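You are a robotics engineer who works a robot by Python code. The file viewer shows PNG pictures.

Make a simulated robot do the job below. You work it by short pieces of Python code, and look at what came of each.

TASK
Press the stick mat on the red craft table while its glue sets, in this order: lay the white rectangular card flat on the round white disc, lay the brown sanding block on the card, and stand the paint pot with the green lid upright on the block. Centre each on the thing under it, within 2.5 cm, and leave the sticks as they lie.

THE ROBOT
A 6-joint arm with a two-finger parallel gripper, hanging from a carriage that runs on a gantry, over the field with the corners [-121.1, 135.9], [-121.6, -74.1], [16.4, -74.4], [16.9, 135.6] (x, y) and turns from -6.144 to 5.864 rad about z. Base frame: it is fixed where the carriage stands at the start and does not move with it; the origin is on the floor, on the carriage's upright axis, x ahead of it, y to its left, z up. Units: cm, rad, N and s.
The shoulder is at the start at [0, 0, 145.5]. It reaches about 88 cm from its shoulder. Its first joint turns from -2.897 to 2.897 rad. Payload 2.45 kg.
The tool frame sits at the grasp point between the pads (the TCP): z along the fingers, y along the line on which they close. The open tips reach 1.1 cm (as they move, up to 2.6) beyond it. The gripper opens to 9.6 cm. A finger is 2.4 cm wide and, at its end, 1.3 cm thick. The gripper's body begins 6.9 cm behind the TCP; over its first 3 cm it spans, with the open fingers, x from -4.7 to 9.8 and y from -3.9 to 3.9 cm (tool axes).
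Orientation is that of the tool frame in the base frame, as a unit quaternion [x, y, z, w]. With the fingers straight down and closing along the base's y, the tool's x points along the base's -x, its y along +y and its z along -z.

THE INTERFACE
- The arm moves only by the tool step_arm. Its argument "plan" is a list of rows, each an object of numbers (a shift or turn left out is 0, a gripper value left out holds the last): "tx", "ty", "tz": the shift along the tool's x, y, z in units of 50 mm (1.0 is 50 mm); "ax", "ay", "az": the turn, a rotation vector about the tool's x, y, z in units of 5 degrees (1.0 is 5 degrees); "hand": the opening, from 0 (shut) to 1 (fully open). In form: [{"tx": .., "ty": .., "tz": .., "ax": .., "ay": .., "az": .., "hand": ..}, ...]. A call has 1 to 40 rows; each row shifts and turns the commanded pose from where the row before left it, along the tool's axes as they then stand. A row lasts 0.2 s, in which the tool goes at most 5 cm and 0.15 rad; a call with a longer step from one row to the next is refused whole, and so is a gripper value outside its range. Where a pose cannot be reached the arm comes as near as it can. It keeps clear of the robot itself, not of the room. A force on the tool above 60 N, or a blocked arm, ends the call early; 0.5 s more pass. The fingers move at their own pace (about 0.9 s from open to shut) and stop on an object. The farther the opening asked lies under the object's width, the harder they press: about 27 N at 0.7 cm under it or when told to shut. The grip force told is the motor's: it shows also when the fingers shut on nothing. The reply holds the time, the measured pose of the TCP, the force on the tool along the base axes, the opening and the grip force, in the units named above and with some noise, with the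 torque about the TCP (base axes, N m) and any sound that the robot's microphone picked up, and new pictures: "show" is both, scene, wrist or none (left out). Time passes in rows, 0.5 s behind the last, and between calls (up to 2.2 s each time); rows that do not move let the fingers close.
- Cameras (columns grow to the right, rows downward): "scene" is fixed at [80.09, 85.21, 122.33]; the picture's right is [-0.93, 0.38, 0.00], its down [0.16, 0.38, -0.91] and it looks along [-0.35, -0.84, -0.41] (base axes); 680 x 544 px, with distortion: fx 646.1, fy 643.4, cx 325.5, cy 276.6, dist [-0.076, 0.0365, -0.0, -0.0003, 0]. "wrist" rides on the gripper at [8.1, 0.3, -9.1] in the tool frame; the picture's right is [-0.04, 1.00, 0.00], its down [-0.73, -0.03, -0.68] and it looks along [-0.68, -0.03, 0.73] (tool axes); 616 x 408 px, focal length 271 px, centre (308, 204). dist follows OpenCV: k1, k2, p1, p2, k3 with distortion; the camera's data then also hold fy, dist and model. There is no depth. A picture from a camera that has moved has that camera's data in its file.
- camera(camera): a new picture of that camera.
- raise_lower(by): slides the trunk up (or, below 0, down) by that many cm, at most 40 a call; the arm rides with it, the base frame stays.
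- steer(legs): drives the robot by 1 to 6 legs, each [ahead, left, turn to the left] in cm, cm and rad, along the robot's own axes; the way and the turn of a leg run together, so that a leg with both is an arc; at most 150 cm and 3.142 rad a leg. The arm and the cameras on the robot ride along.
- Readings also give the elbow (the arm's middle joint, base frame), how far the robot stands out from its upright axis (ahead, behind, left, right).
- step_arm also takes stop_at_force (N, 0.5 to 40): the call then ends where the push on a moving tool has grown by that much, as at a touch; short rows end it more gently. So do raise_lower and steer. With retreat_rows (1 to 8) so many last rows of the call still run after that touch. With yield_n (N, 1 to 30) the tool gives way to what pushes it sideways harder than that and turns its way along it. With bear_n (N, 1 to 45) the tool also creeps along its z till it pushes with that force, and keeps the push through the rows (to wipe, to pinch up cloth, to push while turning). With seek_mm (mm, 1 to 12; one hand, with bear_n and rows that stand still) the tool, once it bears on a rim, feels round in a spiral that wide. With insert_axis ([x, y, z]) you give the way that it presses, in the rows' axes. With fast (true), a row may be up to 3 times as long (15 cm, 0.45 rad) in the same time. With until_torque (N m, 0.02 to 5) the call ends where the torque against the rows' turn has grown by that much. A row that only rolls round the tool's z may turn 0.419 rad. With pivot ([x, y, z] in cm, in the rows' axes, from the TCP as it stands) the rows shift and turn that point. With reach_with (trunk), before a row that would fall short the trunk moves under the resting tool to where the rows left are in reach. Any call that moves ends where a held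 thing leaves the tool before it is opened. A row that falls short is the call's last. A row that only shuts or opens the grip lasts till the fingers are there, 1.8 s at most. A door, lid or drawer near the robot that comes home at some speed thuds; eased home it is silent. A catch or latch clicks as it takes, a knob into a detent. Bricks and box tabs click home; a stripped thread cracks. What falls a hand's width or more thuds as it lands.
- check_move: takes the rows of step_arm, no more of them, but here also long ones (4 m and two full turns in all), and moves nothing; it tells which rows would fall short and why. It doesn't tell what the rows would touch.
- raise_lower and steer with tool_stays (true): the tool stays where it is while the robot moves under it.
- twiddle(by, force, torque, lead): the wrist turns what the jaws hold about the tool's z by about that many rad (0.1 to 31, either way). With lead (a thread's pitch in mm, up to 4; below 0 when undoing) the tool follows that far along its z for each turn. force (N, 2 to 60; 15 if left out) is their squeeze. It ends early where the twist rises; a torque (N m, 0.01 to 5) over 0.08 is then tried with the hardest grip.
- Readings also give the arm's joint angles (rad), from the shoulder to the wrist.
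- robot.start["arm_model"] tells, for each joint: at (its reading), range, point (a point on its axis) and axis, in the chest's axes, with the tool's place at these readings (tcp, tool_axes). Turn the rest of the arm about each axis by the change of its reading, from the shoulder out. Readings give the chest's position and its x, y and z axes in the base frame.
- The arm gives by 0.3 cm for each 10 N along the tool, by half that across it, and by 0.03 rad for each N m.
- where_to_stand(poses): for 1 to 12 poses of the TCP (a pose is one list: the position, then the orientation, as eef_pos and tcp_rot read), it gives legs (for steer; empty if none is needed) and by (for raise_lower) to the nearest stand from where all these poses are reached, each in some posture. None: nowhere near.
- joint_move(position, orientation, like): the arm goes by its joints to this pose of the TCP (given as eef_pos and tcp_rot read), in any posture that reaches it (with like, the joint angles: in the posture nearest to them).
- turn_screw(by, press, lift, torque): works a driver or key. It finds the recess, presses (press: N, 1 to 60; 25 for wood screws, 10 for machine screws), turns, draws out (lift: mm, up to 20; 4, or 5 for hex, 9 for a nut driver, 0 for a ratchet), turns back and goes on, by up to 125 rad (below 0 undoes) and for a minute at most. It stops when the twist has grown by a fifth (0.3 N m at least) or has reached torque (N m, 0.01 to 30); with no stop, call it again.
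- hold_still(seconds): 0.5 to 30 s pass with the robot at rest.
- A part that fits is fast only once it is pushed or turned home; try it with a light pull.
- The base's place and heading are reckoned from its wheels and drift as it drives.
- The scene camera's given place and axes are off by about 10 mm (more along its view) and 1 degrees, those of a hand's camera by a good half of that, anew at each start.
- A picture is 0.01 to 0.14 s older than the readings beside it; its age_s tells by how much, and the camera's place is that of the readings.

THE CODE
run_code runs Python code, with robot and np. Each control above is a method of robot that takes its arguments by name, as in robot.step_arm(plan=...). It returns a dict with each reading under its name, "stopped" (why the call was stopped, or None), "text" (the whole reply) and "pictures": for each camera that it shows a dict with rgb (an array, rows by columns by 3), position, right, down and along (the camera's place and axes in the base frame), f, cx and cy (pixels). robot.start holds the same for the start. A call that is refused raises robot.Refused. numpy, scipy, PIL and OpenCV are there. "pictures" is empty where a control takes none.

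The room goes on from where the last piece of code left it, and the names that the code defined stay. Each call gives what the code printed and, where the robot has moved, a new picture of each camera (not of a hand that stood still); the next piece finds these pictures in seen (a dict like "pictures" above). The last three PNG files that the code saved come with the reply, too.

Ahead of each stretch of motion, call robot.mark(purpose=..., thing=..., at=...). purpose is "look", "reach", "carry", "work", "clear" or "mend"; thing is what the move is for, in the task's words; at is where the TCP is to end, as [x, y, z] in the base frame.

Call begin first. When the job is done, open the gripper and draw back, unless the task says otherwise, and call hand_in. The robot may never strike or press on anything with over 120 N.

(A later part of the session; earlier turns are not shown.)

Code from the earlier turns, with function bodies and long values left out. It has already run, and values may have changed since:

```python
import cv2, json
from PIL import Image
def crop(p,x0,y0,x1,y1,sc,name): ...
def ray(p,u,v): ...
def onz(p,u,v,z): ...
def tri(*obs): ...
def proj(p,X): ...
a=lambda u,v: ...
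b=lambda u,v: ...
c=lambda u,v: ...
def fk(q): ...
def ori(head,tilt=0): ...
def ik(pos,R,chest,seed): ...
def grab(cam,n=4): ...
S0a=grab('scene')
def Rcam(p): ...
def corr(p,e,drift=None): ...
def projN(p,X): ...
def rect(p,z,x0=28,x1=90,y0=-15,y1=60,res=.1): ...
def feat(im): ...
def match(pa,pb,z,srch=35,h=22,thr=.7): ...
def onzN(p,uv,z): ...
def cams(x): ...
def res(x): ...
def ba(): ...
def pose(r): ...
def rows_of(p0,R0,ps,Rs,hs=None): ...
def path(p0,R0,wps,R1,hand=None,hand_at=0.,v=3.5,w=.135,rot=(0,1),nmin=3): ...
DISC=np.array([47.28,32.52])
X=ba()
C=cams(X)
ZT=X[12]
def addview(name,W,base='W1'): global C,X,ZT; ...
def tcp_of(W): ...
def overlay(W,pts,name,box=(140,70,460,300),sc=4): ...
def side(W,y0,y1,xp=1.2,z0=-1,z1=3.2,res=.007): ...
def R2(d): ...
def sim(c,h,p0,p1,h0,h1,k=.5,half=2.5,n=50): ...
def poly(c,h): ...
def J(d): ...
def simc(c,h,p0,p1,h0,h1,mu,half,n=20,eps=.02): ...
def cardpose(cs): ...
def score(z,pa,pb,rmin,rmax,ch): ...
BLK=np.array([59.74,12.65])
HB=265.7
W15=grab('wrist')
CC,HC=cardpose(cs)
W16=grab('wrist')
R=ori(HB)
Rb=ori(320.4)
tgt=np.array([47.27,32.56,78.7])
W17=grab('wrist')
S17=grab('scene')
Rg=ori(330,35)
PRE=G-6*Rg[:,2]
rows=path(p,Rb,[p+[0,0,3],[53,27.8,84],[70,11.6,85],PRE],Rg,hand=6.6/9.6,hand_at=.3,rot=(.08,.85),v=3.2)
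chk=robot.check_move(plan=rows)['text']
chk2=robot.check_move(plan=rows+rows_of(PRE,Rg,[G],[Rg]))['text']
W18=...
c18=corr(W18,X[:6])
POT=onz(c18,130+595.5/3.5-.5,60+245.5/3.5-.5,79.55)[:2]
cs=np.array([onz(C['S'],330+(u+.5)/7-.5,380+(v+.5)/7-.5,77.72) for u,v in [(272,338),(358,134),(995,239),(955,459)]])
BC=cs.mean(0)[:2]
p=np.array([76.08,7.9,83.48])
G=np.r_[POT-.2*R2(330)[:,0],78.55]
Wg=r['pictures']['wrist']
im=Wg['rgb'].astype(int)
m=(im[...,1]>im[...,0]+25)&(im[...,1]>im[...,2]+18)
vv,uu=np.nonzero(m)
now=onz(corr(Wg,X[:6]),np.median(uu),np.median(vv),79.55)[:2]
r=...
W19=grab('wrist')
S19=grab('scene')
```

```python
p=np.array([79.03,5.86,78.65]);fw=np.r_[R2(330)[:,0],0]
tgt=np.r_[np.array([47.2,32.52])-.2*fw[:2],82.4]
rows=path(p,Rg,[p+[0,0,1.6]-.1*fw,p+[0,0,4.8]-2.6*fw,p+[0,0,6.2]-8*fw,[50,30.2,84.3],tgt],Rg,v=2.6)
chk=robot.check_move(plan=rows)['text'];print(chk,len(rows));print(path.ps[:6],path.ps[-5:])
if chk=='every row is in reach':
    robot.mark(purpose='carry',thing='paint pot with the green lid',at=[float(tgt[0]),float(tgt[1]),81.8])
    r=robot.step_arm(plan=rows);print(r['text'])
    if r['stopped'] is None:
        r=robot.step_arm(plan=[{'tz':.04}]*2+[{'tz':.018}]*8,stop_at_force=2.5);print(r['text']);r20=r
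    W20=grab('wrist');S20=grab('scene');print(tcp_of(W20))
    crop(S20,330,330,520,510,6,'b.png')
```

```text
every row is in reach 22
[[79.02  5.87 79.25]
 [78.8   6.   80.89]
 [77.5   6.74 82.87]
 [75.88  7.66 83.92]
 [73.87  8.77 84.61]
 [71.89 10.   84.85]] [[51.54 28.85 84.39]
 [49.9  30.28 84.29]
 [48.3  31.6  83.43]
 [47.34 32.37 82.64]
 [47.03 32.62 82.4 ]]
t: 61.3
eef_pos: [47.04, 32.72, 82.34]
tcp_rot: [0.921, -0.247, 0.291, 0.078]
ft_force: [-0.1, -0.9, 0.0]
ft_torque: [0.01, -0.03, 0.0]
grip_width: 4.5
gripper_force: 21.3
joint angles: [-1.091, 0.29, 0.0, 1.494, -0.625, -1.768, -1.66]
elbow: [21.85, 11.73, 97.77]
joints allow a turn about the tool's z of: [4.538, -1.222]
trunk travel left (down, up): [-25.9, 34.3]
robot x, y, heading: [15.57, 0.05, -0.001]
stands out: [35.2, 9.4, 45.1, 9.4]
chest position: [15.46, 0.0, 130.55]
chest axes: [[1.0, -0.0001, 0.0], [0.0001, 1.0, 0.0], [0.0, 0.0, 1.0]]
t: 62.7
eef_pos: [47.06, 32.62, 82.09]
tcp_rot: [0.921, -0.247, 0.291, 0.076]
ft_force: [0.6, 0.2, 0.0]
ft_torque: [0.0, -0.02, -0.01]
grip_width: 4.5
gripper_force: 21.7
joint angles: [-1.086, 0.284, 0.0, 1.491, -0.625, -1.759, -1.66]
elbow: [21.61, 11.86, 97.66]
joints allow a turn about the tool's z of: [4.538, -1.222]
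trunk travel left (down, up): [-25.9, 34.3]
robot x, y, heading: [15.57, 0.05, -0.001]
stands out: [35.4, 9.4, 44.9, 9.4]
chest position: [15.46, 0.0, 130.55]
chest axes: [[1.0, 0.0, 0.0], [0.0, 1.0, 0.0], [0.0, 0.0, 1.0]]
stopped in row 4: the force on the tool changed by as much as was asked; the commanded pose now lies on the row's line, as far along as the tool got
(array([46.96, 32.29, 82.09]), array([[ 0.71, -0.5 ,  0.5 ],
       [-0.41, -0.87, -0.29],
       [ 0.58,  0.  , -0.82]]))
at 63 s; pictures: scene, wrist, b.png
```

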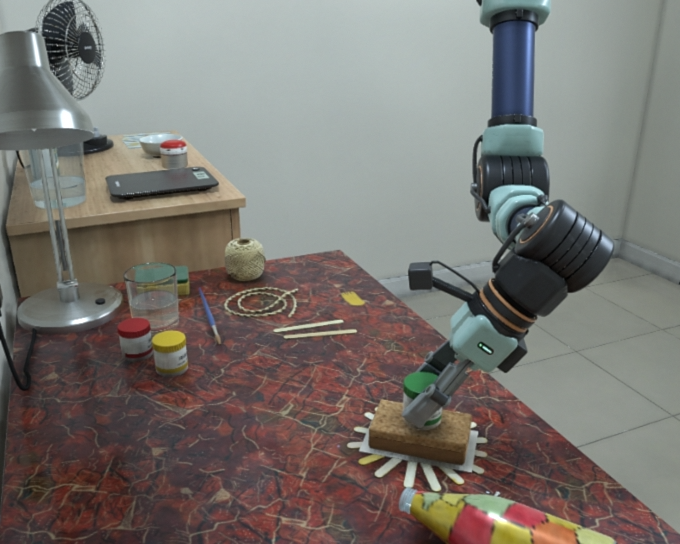

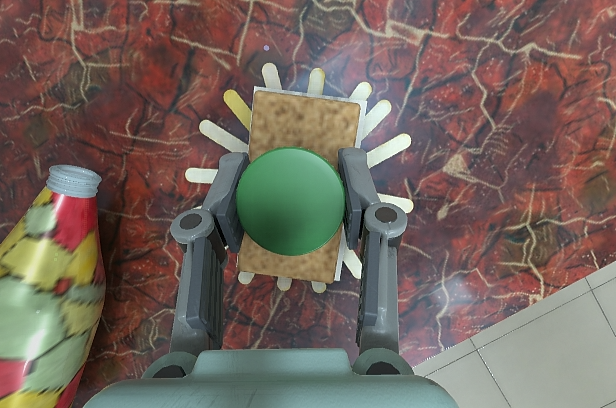

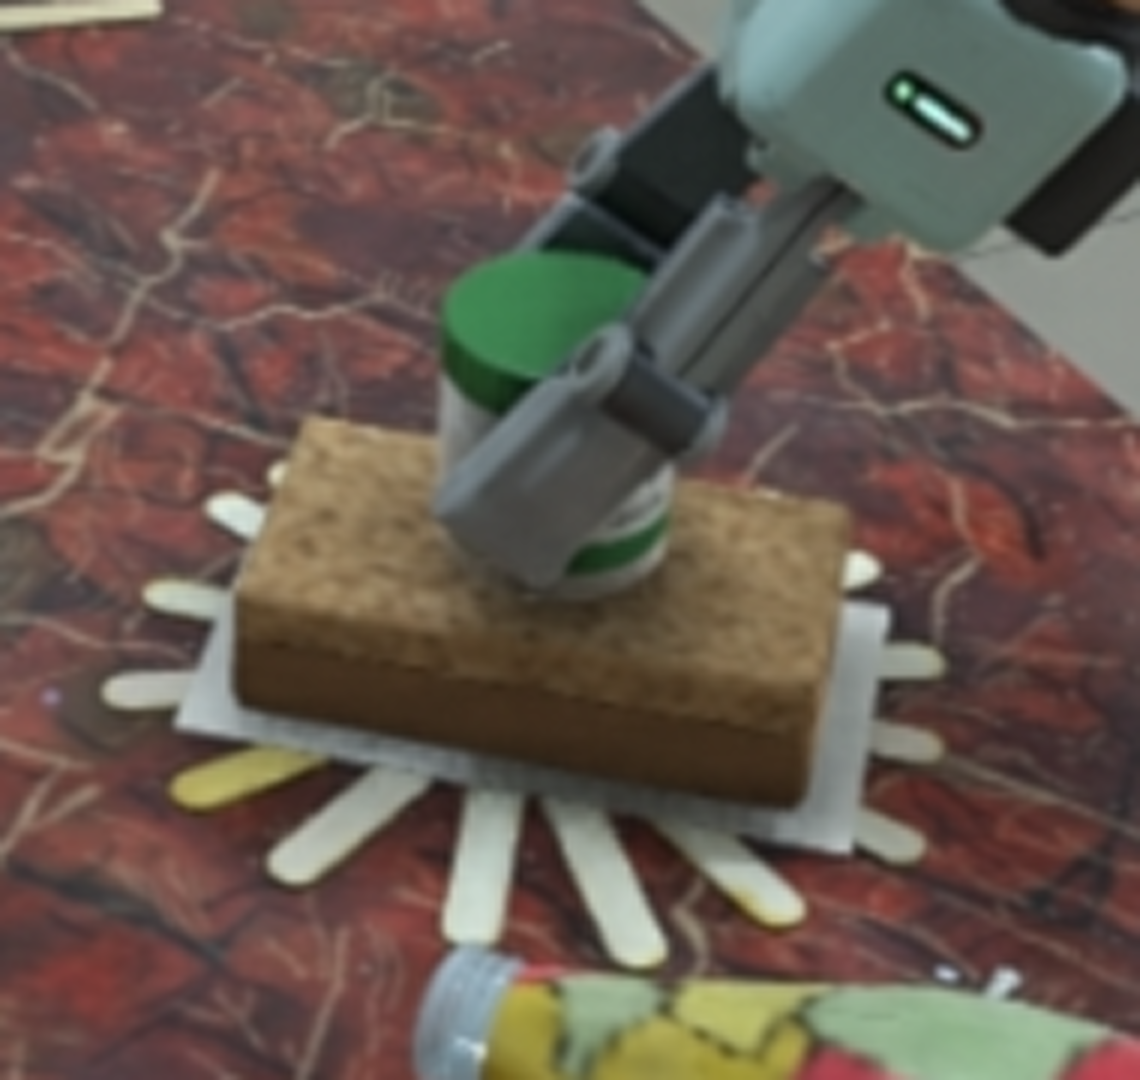

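```python
def bscore(z,pa,pb,cxy):
    kw=dict(x0=cxy[0]-2.4,x1=cxy[0]+2.39,y0=cxy[1]-4.4,y1=cxy[1]+4.39,res=.04)
    g=lambda I:(lambda J_:cv2.GaussianBlur(J_,(0,0),1.5)-cv2.GaussianBlur(J_,(0,0),10))(np.log(I[...,1].astype(np.float32)+5))
    A=g(rect(pa,z,**kw));B=g(rect(pb,z,**kw))
    m=cv2.matchTemplate(B,A[8:-8,8:-8],cv2.TM_CCOEFF_NORMED);_,mx,_,l=cv2.minMaxLoc(m);return round(mx,2),(np.array(l)-8)*.04
for z in np.arange(77.3,78,.1): print(round(z-ZT,2),bscore(z,corr(W15,X[:6]),corr(W16,X[:6]),BLK),bscore(z,corr(W15,X[:6]),C['S'],BLK))
# pot lid height from both cameras
def lidc(W):
    im=W['rgb'].astype(int);m=(im[...,1]>im[...,0]+18)&(im[...,1]>im[...,2]+12);m[300:]=0;m[:,:220]=0;m[:,360:]=0;m[:135]=0
    vv,uu=np.nonzero(m);return uu.mean(),vv.mean()
print('lid now',tri((corr(W20,X[:6]),*lidc(W20)),(C['S'],330+555/6-.4,330+314/6-.4)))
print('lid before',tri((corr(W19,X[:6]),*lidc(W19)),(C['S'],60+299/6-.4,290+376/6-.4)))
overlay(S20,[np.r_[np.array([47.2,32.4])+2.25*R2(a_)[:,0],82.9] for a_ in range(0,360,20)],'a.png',box=(385,355,465,440),sc=12)
overlay(S0a,[np.r_[np.array([79.15,5.85])+2.25*R2(a_)[:,0],79.6] for a_ in range(0,360,20)],'b.png',box=(75,325,155,410),sc=12)
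```

```text
2.61 (0.97, array([0.08, 0.08])) (0.06, array([0.16, 0.32]))
2.71 (0.97, array([0.04, 0.08])) (0.56, array([-0.32, -0.08]))
2.81 (0.98, array([0.04, 0.08])) (0.87, array([-0.28, -0.04]))
2.91 (0.97, array([0.  , 0.08])) (0.88, array([-0.04,  0.04]))
3.01 (0.98, array([0.  , 0.08])) (0.87, array([0.2 , 0.12]))
3.11 (0.97, array([-0.04,  0.04])) (0.75, array([0.32, 0.16]))
3.21 (0.97, array([-0.04,  0.04])) (0.14, array([0.32, 0.2 ]))
3.31 (0.97, array([-0.08,  0.04])) (0.06, array([-0.12, -0.24]))
lid now (array([47.19, 32.14, 82.81]), [0.05, 0.05])
lid before (array([79.18,  5.64, 79.52]), [0.18, 0.18])
at 63 s; pictures: a.png, b.png
```

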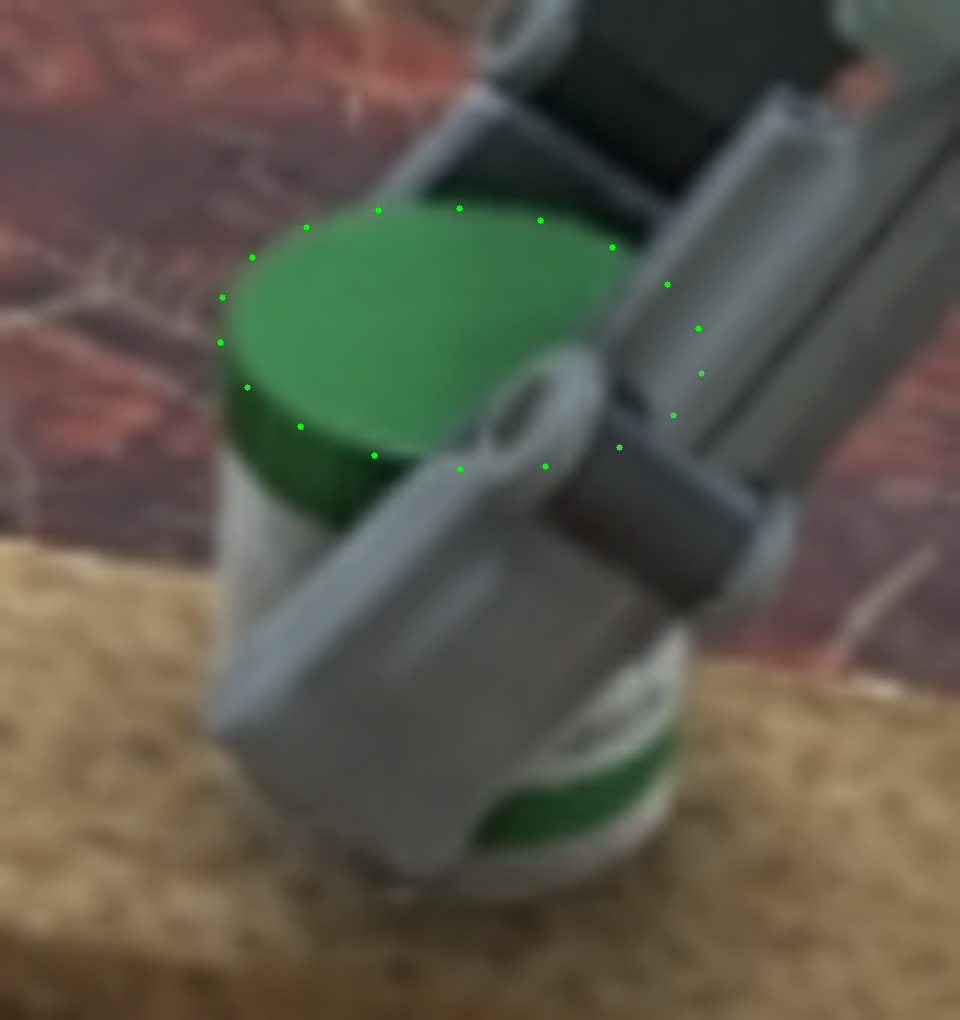

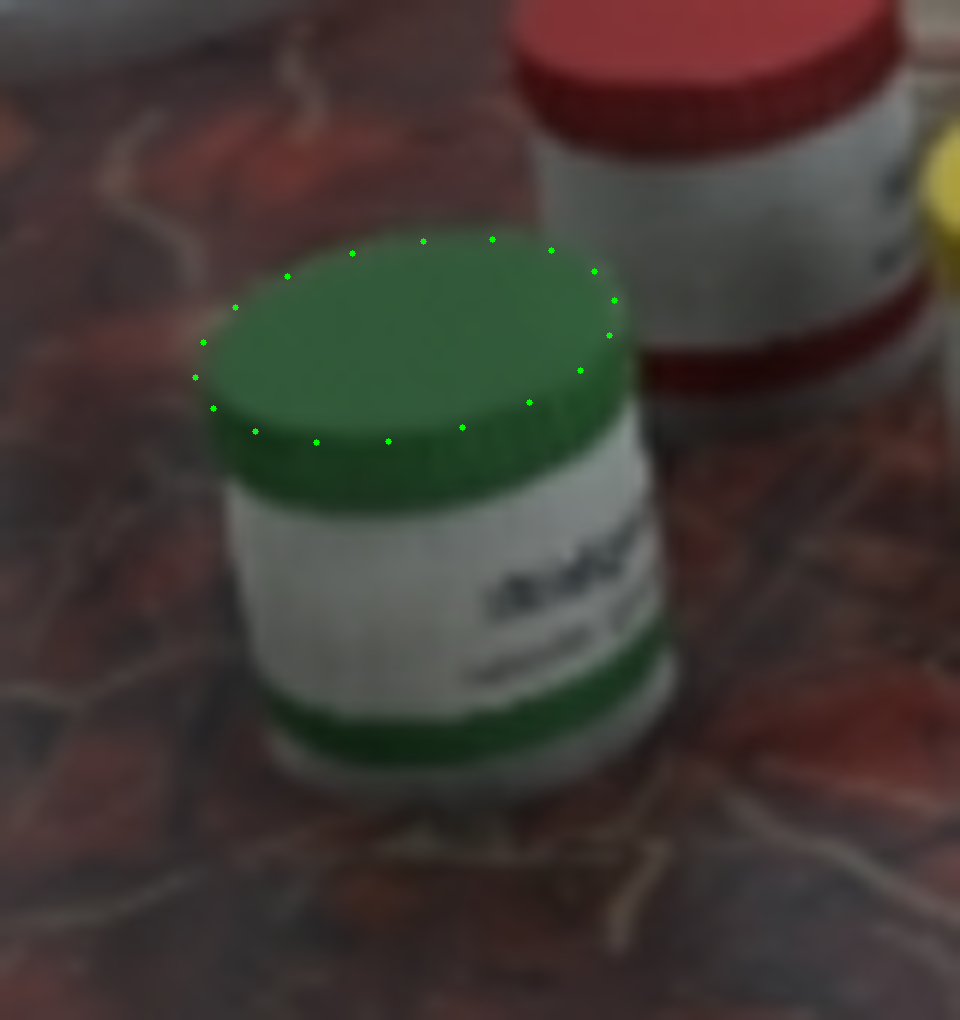

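```python
p=np.array([47.05,32.55,82.09]);Re=ori(330,40);end=p-9.5*fw+[0,0,7.5]
rows=path(p,Rg,[p-5*Rg[:,2],end],Re,hand=1.0,v=2.6,rot=(.4,1))
chk=robot.check_move(plan=rows)['text'];print(chk,end)
if chk=='every row is in reach':
    robot.mark(purpose='clear',thing='paint pot with the green lid',at=[float(v) for v in end])
    r=robot.step_arm(plan=[{'hand':7/9.6}]+rows);print(r['text'])
    W21=grab('wrist');S21=grab('scene');print(tcp_of(W21))
    crop(S21,330,350,520,510,6,'b.png');crop(W21,180,0,420,200,5,'a.png')
    d=np.abs(S21['rgb'].astype(int)-S0a['rgb']).clip(0,80)*3
    Image.fromarray(d.astype(np.uint8)).resize((1360,1088)).save('c.png')
```

```text
would fall short: row 7 (row 7: joint 5 at its end (1 is at the shoulder); short by 0.5 cm and 0.0 rad; the last pose is in reach with the trunk moved by 5.0 cm; with reach_with the robot looks for a place from which the rows are in reach) [38.82 37.3  89.59]
at 63 s; pictures: scene, wrist
```

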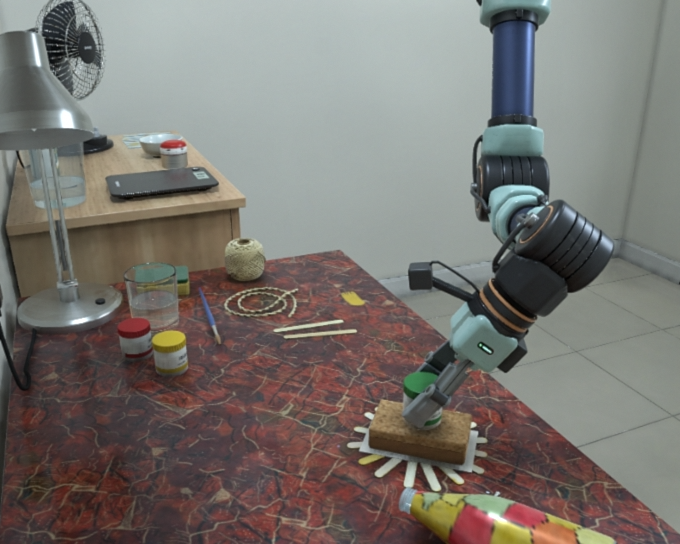

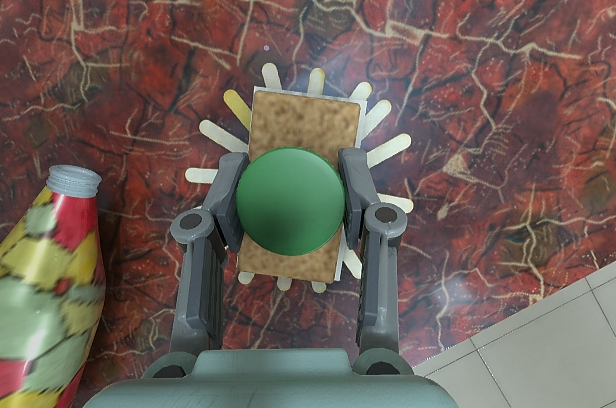

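```python
Re=ori(358,42);end=np.array([37.5,35,91.])
rows=path(p,Rg,[p-5.5*Rg[:,2],end],Re,hand=1.0,v=2.6,rot=(.36,1))
chk=robot.check_move(plan=rows)['text'];print(chk,len(rows))
if chk=='every row is in reach':
    robot.mark(purpose='clear',thing='paint pot with the green lid',at=[float(v) for v in end])
    r=robot.step_arm(plan=[{'hand':7/9.6}]+rows);print(r['text'])
    W21=grab('wrist');S21=grab('scene');print(tcp_of(W21))
    crop(S21,330,350,520,510,6,'b.png');crop(W21,220,0,460,200,5,'a.png')
    d=np.abs(S21['rgb'].astype(int)-S0a['rgb']).clip(0,80)*3
    Image.fromarray(d.astype(np.uint8)).resize((1360,1088)).save('c.png')
```

```text
every row is in reach 9
t: 65.6
eef_pos: [37.46, 34.86, 90.9]
tcp_rot: [0.934, -0.017, 0.358, 0.007]
ft_force: [-0.6, -0.4, 0.1]
ft_torque: [0.02, 0.01, 0.01]
grip_width: 9.55
gripper_force: 0.0
joint angles: [-1.372, 0.12, 0.0, 1.958, -0.756, -1.843, -2.033]
elbow: [17.03, 8.07, 95.5]
joints allow a turn about the tool's z of: [4.887, -0.873]
trunk travel left (down, up): [-25.9, 34.3]
robot x, y, heading: [15.57, 0.05, -0.001]
stands out: [32.8, 9.4, 42.0, 9.4]
chest position: [15.46, 0.0, 130.55]
chest axes: [[1.0, -0.0001, 0.0001], [0.0001, 1.0, 0.0], [-0.0001, 0.0, 1.0]]
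(array([37.55, 34.71, 90.86]), array([[ 0.74, -0.04,  0.67],
       [-0.03, -1.  , -0.03],
       [ 0.67,  0.  , -0.74]]))
at 66 s; pictures: scene, wrist, b.png, a.png, c.png
```

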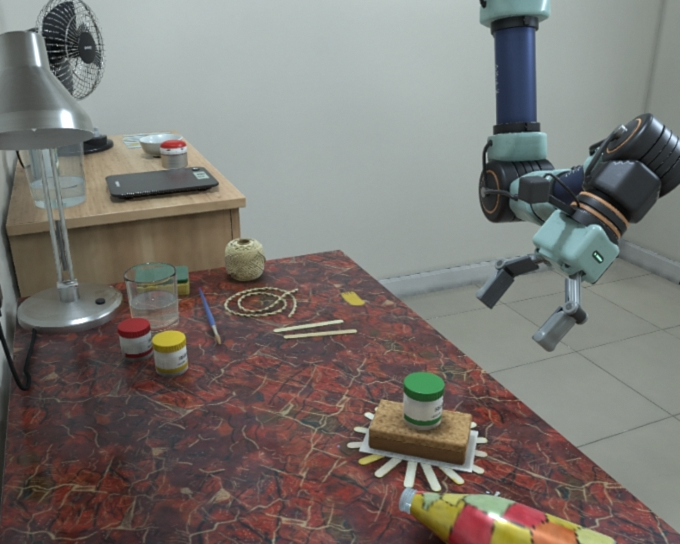

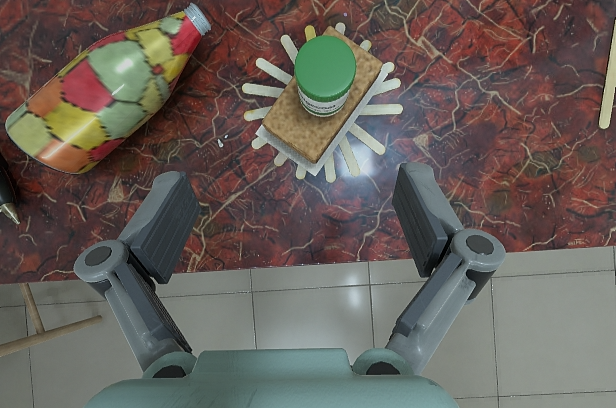

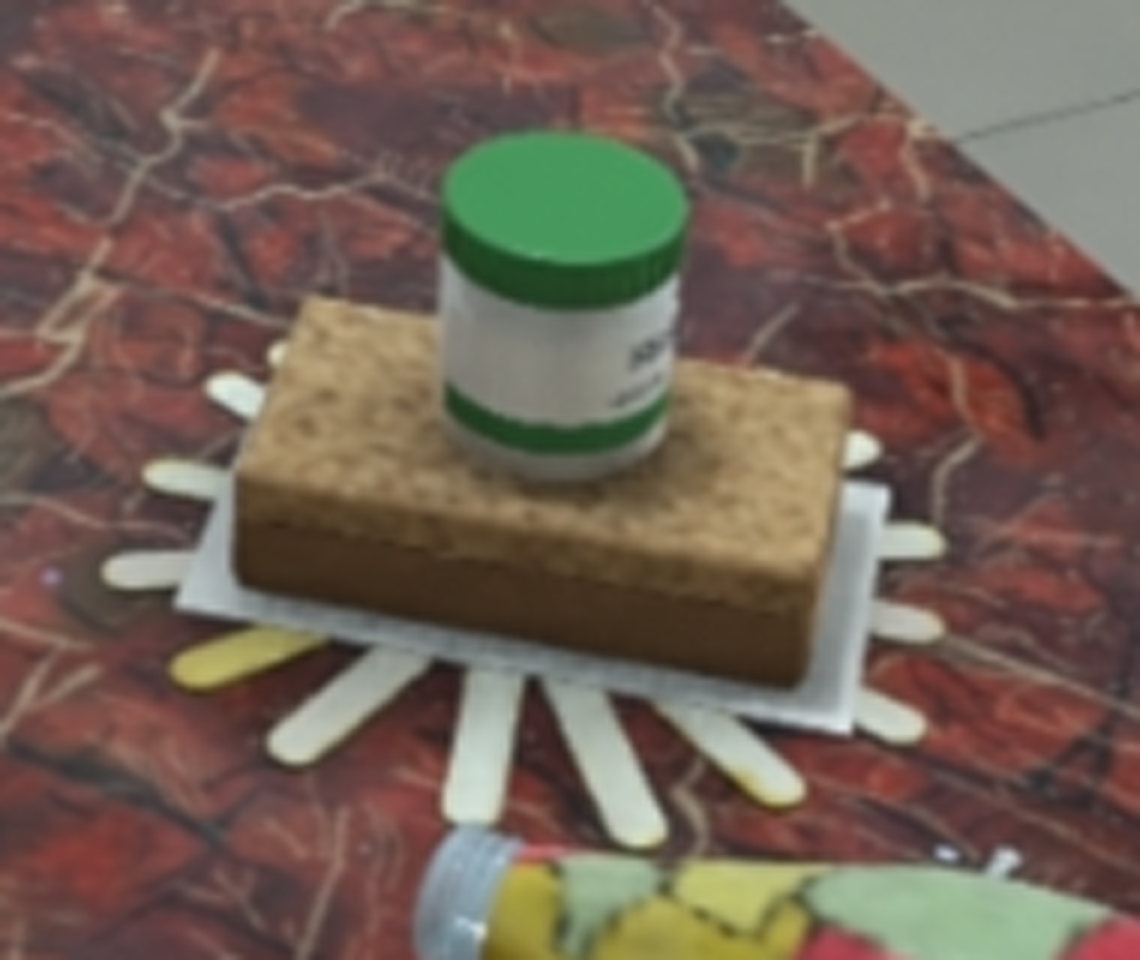

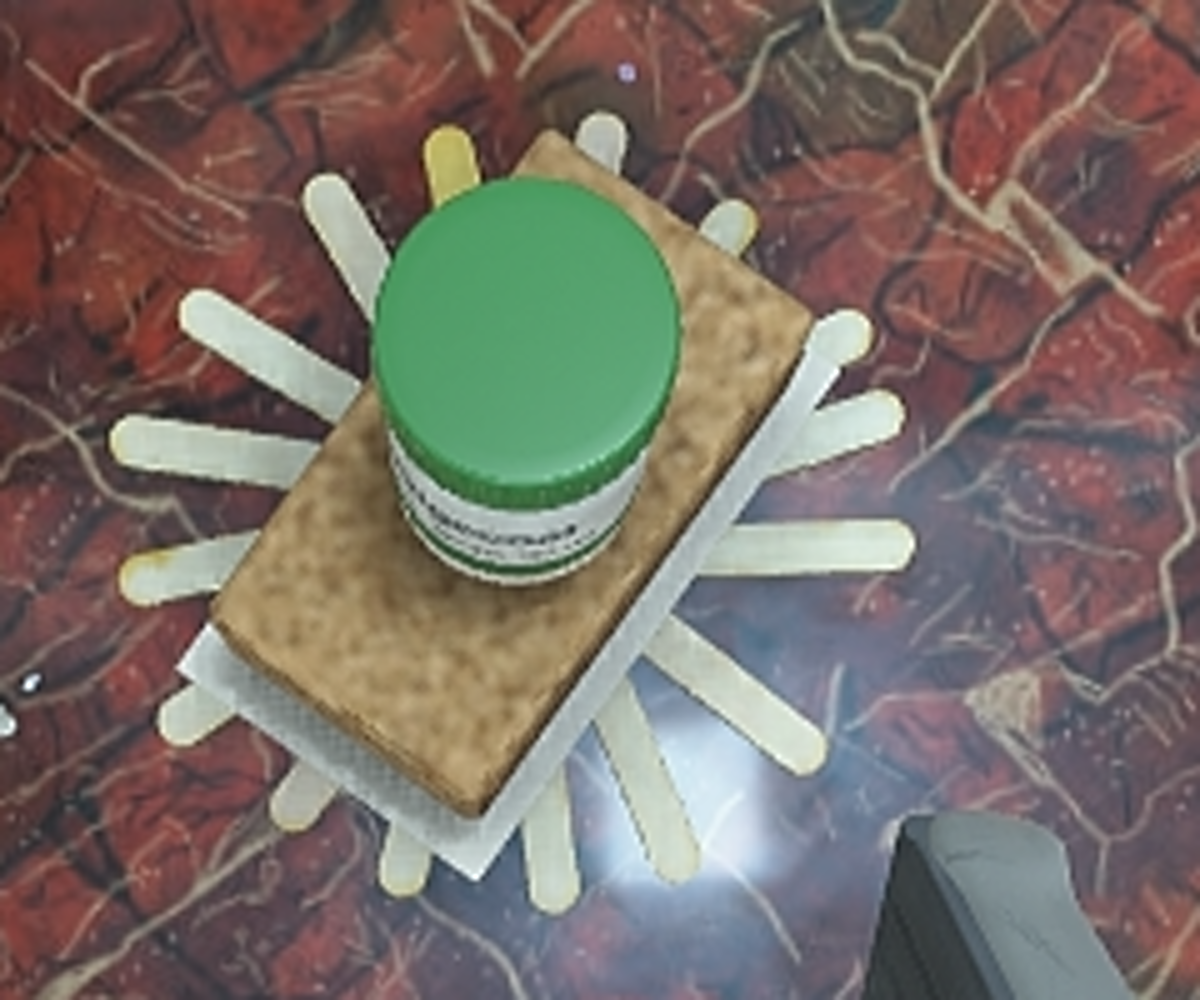

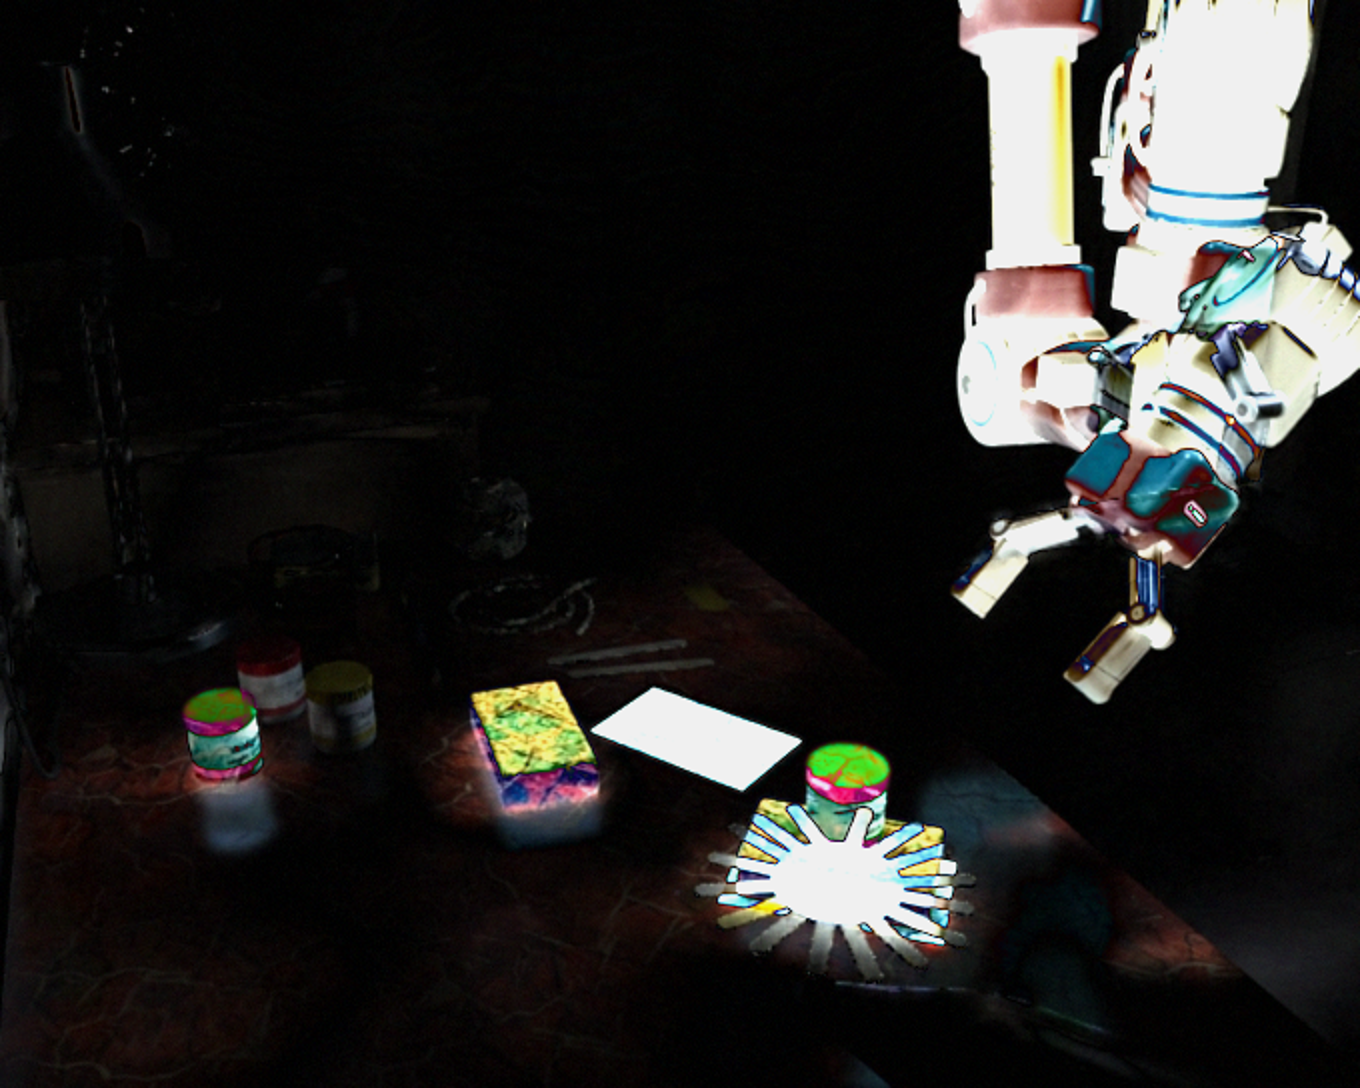

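```python
c21=corr(W21,X[:6]);w_=lambda u,v:(c21,220+(u+.5)/5-.5,(v+.5)/5-.5)
card=(onz(*w_(175,668),ZT+.3)+onz(*w_(840,366),ZT+.3))[:2]/2
blk=np.mean([onz(*w_(u,v),ZT+3.15) for u,v in [(549,126),(815,320),(480,818),(208,612)]],0)[:2]
lid=tri(w_(527,333),(C['S'],330+565/6-.4,350+196/6-.4))[0]
print('card-disc',np.linalg.norm(card-DISC),'block-card',np.linalg.norm(blk-card),'pot-block',np.linalg.norm(lid[:2]-blk),lid)
```

```text
card-disc 0.24481568773683934 block-card 0.15523046653917408 pot-block 0.14863986113645414 [47.22 32.36 83.  ]
at 66 s; pictures: none, as the robot has not moved
```

Request:
hand_in()

```text
Handed in.
```

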